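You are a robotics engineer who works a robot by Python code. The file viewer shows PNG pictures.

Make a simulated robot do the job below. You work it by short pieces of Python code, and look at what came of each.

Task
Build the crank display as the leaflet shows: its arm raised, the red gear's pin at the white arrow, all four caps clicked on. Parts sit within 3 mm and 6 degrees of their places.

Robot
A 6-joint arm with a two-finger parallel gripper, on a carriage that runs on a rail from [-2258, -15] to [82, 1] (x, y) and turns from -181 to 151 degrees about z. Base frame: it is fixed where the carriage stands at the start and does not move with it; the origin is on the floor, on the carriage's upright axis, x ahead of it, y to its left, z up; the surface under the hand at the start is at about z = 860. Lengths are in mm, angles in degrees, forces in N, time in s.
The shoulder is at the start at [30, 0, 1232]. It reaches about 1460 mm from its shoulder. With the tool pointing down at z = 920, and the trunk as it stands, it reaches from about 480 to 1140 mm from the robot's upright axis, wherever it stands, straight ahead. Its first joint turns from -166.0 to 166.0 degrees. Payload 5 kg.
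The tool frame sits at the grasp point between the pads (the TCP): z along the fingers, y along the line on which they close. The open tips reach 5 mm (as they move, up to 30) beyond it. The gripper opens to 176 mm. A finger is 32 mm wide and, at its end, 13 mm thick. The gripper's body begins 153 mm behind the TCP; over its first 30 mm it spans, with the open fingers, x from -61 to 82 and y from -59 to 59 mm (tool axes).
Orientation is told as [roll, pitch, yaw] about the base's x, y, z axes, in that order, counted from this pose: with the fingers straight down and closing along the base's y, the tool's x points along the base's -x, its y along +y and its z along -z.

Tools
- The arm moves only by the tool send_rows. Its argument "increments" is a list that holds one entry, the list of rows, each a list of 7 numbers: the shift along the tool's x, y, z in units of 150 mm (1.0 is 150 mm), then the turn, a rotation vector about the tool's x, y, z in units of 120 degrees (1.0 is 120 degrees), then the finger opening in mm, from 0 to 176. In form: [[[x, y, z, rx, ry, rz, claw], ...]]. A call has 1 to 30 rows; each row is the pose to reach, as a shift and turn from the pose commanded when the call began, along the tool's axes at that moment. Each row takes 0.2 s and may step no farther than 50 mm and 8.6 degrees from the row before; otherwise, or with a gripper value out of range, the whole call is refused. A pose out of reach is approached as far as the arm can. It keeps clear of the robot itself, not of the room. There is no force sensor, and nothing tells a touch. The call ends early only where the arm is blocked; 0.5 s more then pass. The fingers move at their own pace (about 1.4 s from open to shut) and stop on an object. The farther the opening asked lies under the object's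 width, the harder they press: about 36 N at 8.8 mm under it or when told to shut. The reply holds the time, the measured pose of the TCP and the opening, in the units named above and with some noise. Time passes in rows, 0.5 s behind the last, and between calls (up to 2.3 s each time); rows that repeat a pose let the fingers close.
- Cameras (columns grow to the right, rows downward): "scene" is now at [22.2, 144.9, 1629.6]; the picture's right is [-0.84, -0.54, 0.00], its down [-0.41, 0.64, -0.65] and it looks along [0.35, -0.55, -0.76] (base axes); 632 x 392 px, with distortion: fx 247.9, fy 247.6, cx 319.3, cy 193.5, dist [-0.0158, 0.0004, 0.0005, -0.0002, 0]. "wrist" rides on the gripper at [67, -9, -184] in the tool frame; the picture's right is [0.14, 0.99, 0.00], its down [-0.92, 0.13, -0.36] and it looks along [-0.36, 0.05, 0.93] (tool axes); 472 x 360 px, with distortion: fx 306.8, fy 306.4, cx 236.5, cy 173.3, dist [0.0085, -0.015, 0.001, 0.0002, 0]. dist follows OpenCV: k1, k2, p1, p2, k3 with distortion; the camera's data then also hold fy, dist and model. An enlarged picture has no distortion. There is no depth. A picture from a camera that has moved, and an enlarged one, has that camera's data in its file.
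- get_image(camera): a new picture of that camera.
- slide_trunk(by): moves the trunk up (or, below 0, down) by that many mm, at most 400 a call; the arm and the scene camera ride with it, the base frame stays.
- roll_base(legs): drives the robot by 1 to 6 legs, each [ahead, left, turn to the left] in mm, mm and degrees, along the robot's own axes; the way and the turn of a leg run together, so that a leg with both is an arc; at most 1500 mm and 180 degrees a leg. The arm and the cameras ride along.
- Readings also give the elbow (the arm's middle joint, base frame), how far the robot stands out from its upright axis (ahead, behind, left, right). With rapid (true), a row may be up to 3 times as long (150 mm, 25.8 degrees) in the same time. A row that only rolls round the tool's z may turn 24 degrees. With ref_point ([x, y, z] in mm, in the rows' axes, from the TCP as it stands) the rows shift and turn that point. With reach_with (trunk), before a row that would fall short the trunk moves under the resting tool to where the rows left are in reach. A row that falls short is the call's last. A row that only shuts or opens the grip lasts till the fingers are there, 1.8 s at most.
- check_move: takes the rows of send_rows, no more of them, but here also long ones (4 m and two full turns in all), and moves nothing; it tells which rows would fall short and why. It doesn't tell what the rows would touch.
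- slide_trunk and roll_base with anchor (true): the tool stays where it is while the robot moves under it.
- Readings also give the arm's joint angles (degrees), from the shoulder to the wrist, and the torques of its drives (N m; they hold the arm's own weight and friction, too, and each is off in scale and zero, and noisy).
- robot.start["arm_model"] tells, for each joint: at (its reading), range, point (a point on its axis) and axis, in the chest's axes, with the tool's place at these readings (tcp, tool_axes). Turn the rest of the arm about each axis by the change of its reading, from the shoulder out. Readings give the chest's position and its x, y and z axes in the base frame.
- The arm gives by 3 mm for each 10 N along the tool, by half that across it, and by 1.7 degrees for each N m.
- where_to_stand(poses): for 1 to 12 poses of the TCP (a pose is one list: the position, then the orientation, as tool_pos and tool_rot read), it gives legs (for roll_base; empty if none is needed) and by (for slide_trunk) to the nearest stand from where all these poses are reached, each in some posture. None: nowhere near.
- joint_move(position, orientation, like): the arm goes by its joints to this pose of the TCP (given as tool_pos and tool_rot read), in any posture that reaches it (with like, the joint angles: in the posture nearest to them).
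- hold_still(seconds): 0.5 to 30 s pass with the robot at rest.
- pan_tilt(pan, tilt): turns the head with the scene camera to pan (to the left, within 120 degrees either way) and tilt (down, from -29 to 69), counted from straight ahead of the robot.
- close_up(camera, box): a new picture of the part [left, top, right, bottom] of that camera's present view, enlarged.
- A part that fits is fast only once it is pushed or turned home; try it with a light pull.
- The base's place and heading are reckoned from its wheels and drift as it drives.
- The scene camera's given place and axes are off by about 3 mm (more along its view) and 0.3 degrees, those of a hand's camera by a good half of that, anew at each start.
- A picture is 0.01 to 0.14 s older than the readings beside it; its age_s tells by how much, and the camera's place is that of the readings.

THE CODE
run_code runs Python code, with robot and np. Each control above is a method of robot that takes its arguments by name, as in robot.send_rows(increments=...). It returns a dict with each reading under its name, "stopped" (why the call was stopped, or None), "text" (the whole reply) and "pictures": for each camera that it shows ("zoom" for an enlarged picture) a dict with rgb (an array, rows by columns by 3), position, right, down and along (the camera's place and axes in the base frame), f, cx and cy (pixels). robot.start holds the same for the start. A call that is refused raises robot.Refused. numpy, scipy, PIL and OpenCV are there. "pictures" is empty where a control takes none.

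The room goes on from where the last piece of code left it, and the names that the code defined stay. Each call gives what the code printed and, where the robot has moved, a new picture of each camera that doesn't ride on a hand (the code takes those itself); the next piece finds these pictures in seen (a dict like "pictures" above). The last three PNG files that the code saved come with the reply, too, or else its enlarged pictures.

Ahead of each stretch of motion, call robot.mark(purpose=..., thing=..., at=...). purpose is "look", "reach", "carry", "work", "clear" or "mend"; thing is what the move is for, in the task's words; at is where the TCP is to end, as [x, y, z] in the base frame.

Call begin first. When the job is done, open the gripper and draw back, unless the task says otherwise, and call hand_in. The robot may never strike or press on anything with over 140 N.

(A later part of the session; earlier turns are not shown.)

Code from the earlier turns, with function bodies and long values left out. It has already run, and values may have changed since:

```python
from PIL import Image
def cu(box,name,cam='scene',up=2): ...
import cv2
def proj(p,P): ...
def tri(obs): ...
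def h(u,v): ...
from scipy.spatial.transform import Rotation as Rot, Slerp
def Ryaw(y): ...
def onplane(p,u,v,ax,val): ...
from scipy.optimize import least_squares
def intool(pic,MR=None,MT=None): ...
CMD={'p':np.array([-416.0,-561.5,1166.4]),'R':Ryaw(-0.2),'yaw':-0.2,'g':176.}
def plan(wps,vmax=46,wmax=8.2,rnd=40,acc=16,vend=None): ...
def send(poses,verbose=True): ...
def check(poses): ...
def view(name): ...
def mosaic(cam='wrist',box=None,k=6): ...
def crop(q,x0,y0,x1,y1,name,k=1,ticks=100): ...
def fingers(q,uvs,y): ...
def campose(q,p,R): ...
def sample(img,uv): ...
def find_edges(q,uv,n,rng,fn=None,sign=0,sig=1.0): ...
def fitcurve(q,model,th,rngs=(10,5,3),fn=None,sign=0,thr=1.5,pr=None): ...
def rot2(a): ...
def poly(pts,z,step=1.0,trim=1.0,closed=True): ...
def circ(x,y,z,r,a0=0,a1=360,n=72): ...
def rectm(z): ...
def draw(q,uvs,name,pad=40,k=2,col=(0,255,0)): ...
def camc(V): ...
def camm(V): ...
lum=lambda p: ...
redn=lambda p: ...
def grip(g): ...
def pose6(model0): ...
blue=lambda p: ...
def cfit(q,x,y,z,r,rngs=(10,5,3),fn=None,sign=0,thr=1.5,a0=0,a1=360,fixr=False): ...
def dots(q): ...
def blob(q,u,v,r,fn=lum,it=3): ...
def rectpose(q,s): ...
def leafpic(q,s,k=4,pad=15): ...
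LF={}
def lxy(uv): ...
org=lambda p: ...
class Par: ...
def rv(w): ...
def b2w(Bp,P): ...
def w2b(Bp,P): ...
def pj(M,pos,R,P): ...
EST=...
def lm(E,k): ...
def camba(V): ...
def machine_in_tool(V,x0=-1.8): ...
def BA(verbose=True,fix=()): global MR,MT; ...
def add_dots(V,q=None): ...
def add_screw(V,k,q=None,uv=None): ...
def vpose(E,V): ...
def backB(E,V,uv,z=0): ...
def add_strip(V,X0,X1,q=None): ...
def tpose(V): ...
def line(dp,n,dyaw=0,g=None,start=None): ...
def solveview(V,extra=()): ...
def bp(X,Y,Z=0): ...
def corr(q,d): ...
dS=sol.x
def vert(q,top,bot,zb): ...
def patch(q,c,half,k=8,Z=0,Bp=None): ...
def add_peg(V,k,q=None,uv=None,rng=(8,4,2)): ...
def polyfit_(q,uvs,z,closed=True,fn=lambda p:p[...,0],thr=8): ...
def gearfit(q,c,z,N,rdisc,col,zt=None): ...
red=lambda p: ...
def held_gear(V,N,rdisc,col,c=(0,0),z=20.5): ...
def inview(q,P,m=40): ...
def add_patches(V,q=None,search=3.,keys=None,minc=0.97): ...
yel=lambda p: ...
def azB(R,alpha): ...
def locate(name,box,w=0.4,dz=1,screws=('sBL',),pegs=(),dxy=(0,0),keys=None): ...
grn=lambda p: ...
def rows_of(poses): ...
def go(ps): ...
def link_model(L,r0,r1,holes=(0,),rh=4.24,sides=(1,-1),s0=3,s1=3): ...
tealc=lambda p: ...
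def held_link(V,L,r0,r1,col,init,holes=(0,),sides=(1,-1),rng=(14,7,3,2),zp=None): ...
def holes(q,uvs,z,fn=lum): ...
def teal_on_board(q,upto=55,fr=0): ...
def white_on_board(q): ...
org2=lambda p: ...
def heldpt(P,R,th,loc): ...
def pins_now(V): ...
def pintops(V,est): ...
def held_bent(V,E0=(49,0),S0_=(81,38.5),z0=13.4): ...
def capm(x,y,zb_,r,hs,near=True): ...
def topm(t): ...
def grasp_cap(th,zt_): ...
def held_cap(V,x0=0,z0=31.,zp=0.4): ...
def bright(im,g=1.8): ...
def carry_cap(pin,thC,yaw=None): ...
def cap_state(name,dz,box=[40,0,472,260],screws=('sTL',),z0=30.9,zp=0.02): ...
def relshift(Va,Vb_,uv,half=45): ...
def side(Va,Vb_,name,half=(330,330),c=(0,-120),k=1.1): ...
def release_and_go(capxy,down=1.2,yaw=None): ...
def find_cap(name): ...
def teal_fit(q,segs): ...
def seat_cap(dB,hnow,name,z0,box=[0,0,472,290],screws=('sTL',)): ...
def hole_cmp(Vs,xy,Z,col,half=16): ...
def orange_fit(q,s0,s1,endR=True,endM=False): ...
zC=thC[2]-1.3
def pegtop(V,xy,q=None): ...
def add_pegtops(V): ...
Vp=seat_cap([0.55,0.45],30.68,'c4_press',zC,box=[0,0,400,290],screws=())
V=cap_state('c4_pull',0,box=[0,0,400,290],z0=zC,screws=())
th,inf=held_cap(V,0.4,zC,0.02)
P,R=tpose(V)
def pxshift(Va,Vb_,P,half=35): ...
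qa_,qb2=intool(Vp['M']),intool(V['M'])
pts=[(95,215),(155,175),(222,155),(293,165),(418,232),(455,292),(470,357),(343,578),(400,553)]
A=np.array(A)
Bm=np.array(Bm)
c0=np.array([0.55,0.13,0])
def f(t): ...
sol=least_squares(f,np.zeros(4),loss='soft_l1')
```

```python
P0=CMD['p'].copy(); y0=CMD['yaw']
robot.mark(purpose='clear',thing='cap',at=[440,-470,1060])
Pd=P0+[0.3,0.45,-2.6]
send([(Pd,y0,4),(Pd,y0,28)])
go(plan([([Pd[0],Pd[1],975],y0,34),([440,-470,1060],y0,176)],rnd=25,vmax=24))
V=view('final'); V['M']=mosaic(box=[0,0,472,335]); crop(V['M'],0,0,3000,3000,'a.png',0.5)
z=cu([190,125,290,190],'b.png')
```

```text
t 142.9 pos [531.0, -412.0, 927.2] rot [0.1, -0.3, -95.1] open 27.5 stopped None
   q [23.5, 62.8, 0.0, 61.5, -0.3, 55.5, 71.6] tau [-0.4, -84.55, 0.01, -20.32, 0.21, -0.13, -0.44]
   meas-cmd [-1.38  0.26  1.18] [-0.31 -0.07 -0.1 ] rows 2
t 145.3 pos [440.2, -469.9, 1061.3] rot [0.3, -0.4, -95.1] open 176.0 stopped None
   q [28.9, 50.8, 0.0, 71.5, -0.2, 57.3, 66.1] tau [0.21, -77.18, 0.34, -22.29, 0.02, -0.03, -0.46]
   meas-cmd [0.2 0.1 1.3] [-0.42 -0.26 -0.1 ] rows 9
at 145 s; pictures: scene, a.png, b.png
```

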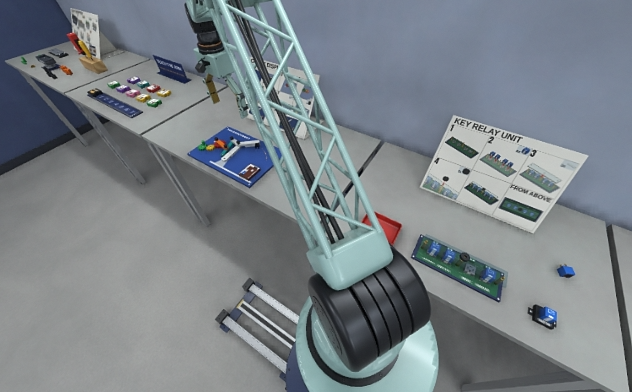

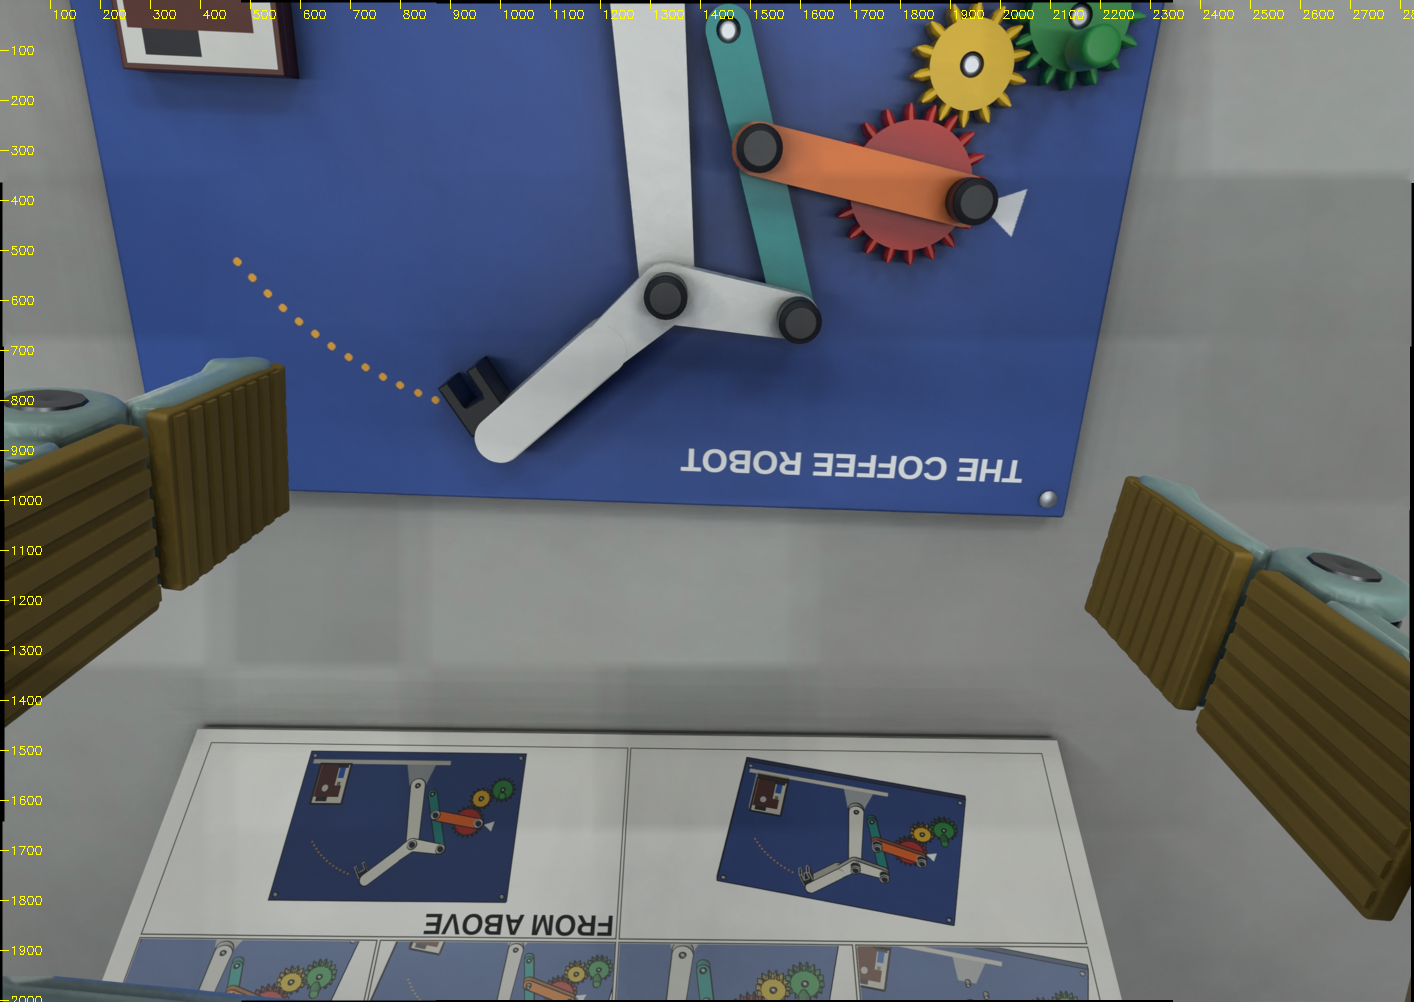

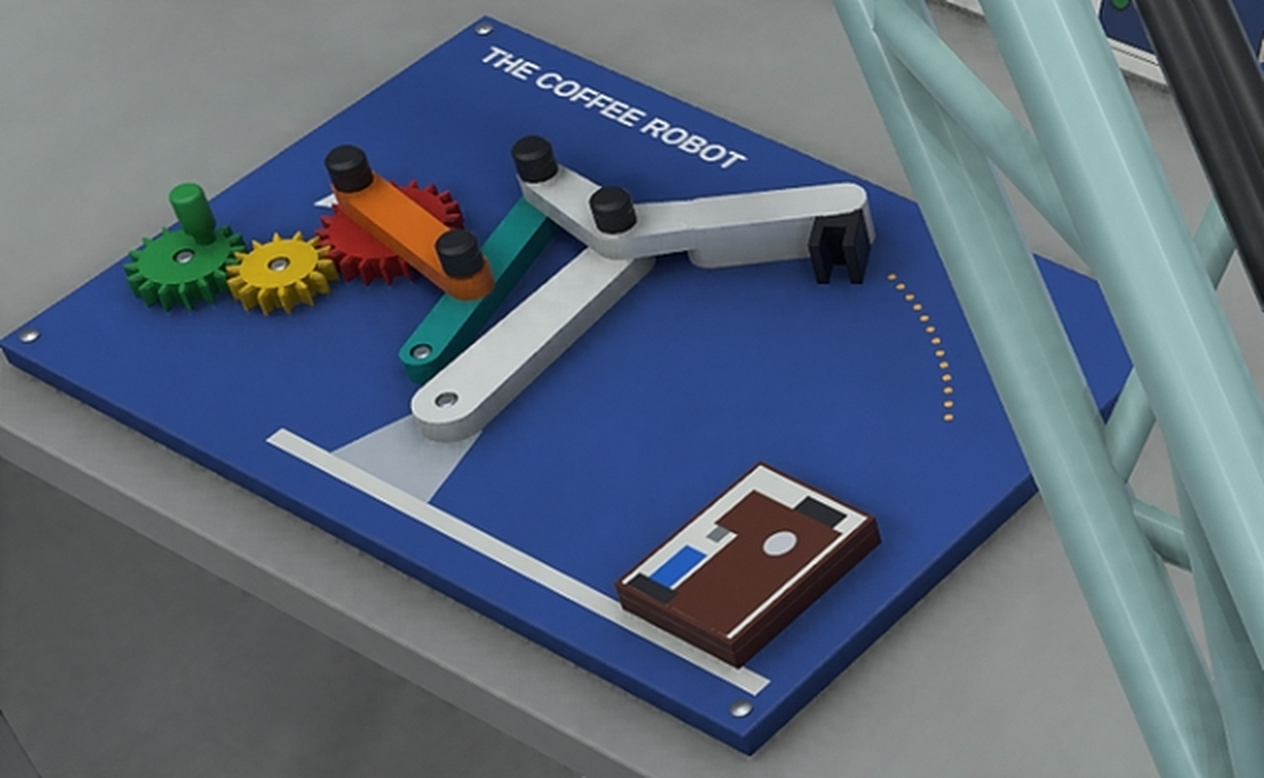

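```python
V['obs']={}; V['w']=0.5; qq=campose(V['M'],V['cmd']+[1.3,-0.5,0.5],Ryaw(V['yaw'])); add_patches(V,qq,search=5.); solveview(V); qq=camba(V); add_patches(V,qq); add_dots(V,qq); add_screw(V,'sTL',qq); solveview(V); q=camba(V)
sc=EST['leaf']; L2B=lambda xy:np.array(xy)*sc[:2]+sc[2:]
# scene camera tied to the board
ob={k:np.array(h(*uv)) for k,uv in {'sTL':(484,30),'sBR':(741,709),'sBL':(29,336)}.items()}
ob.update({k:blob(z,*h(*uv),3,org) for k,uv in {'d0':(891,277),'d12':(948,418)}.items()})
sol=least_squares(lambda d: np.r_[np.concatenate([(proj(corr(z,d),lm(EST,k))-uv)/0.4 for k,uv in ob.items()]),(d[:3]-dS[:3])/4,(d[3:]-dS[3:])/0.3],dS); qs=corr(z,sol.x)
for k,uv in dict(cR=(345,156),cM=(458,240),cT=(532,147),cW=(611,197)).items():
    c=bp(*L2B(LF[k]),31.1); t,i=cfit(q,c[0],c[1],c[2],8,(10,5,3),fn=lum,fixr=True); xy=w2b(EST['B'],np.r_[t[:2],0])[:2]
    X,_=tri([(q,*i['c']),(qs,*h(*uv))])
    print(k,xy.round(1),'plan',L2B(LF[k]).round(1),'off',np.linalg.norm(xy-L2B(LF[k])).round(1),'top z',(X[2]-EST['B'][2]).round(1))
    if k=='cR': d=xy-[76.3,117.55]; print('  pin direction',np.degrees(np.arctan2(d[1],d[0])).round(1),'arrow 169.6')
tipL=L2B(lxy((1002,159))); c=bp(*tipL,20.2); t,i=cfit(q,c[0],c[1],c[2],9.5,(12,6,3),fn=lum,a0=140,a1=300,fixr=True); xy=w2b(EST['B'],np.r_[t[:2],0])[:2]; print('arm tip',xy.round(1),'plan',tipL.round(1))
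for nm,xy,N,rd,col,ref in(('yellow',(60,76.3),14,14.97,yel,64.0),):
    hole,disc,phw,_=gearfit(q,bp(*xy,10),EST['B'][2]+10,N,rd,col,EST['B'][2]+8.5); print(nm,((phw-EST['B'][3]-ref+180/N)%(360/N)-180/N).round(1))
Image.fromarray(patch(q,(150,140),125,k=4.5,Z=20)).save('a.png')
```

```text
x0 [0.55 0.54] 0.996; x1 [0.53 0.47] 0.998; x2 [0.46 0.38] 0.998; x3 [0.47 0.29] 0.997; x4 [0.38 0.21] 0.998; a1 [0.59 0.33] 0.999; a2 [0.62 0.36] 0.999; 
view [ 1.02  0.12  0.2  -0.22 -0.24 -0.12] +- [0.64 0.79 0.33 0.2  0.19 0.07] max res 0.6
x0 [-0.01  0.01] 0.999; x1 [0.01 0.02] 0.999; x2 [-0.01 -0.01] 0.999; x3 [ 0.03 -0.03] 0.998; x4 [-0.02  0.01] 0.999; a1 [-0.01 -0.01] 0.999; a2 [0.   0.01] 0.999; 
sTL [ 593.08 -532.92    4.06] 0.27 1.0
view [ 0.89  0.05  0.15 -0.2  -0.28 -0.12] +- [0.19 0.26 0.05 0.08 0.05 0.01] max res 0.8
cR [ 58.2 121.4] plan [ 57.6 121.2] off 0.6 top z 33.2
  pin direction 168.1 arrow 169.6
cM [135.1 107. ] plan [134.3 107.3] off 0.8 top z 32.7
cT [116.5 165.6] plan [115.2 165.8] off 1.4 top z 32.5
cW [166.2 158.7] plan [164.7 158.9] off 1.5 top z 32.4
arm tip [231.7 218.2] plan [230.1 218.2]
hole [ 531.67 -367.6     4.2 ] 0.09 1.0
disc [ 531.71 -367.59   14.98] 0.25 0.83
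tooth phase [-12.33 -12.27] pitch 25.714285714285715
yellow 0.4
at 145 s; pictures: a.png
```

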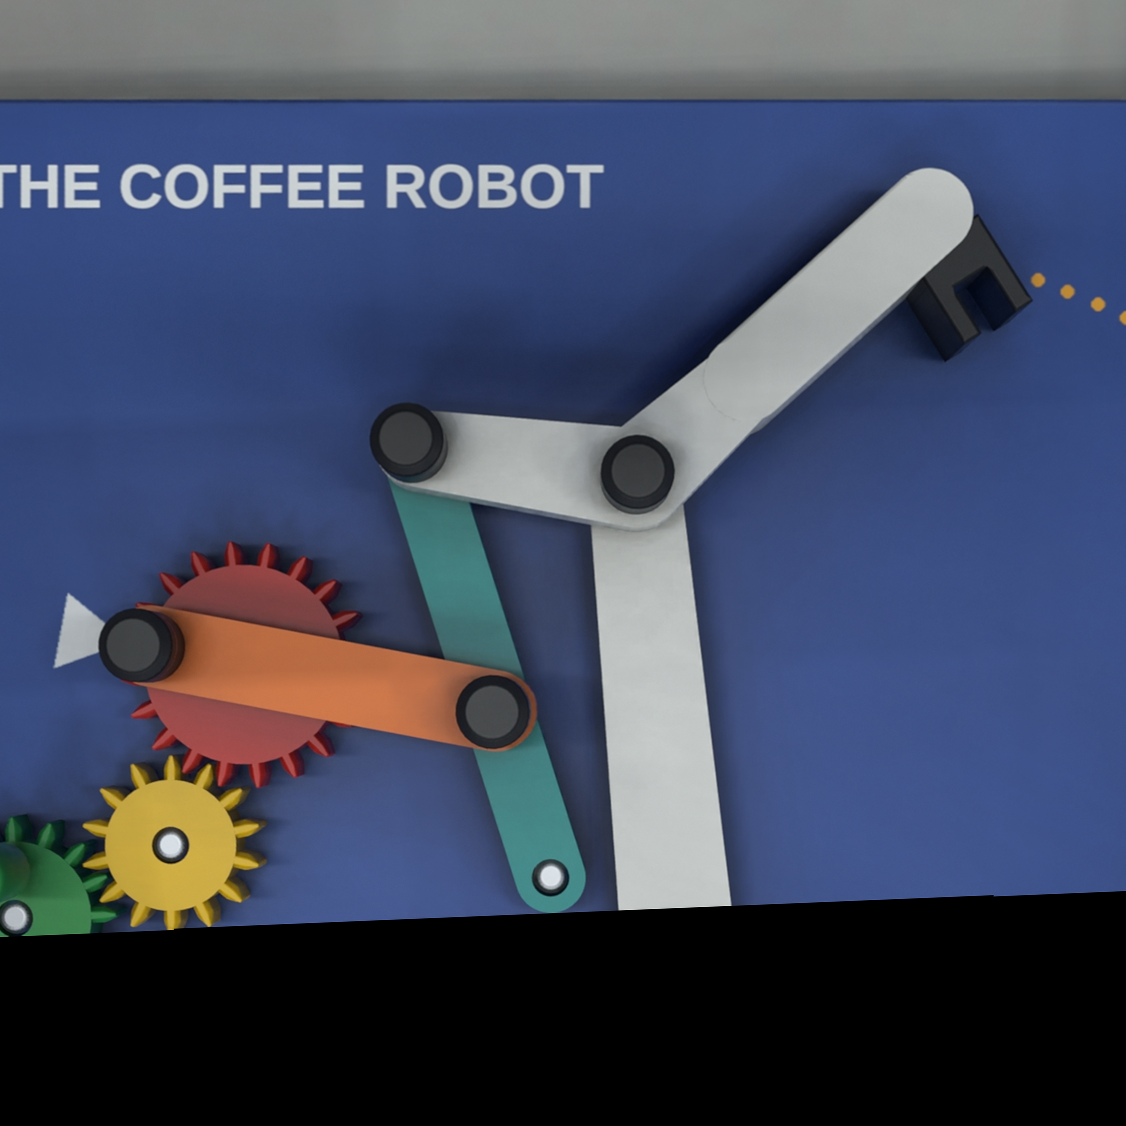

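Request:
hand_in()

```text
Handed in.
```

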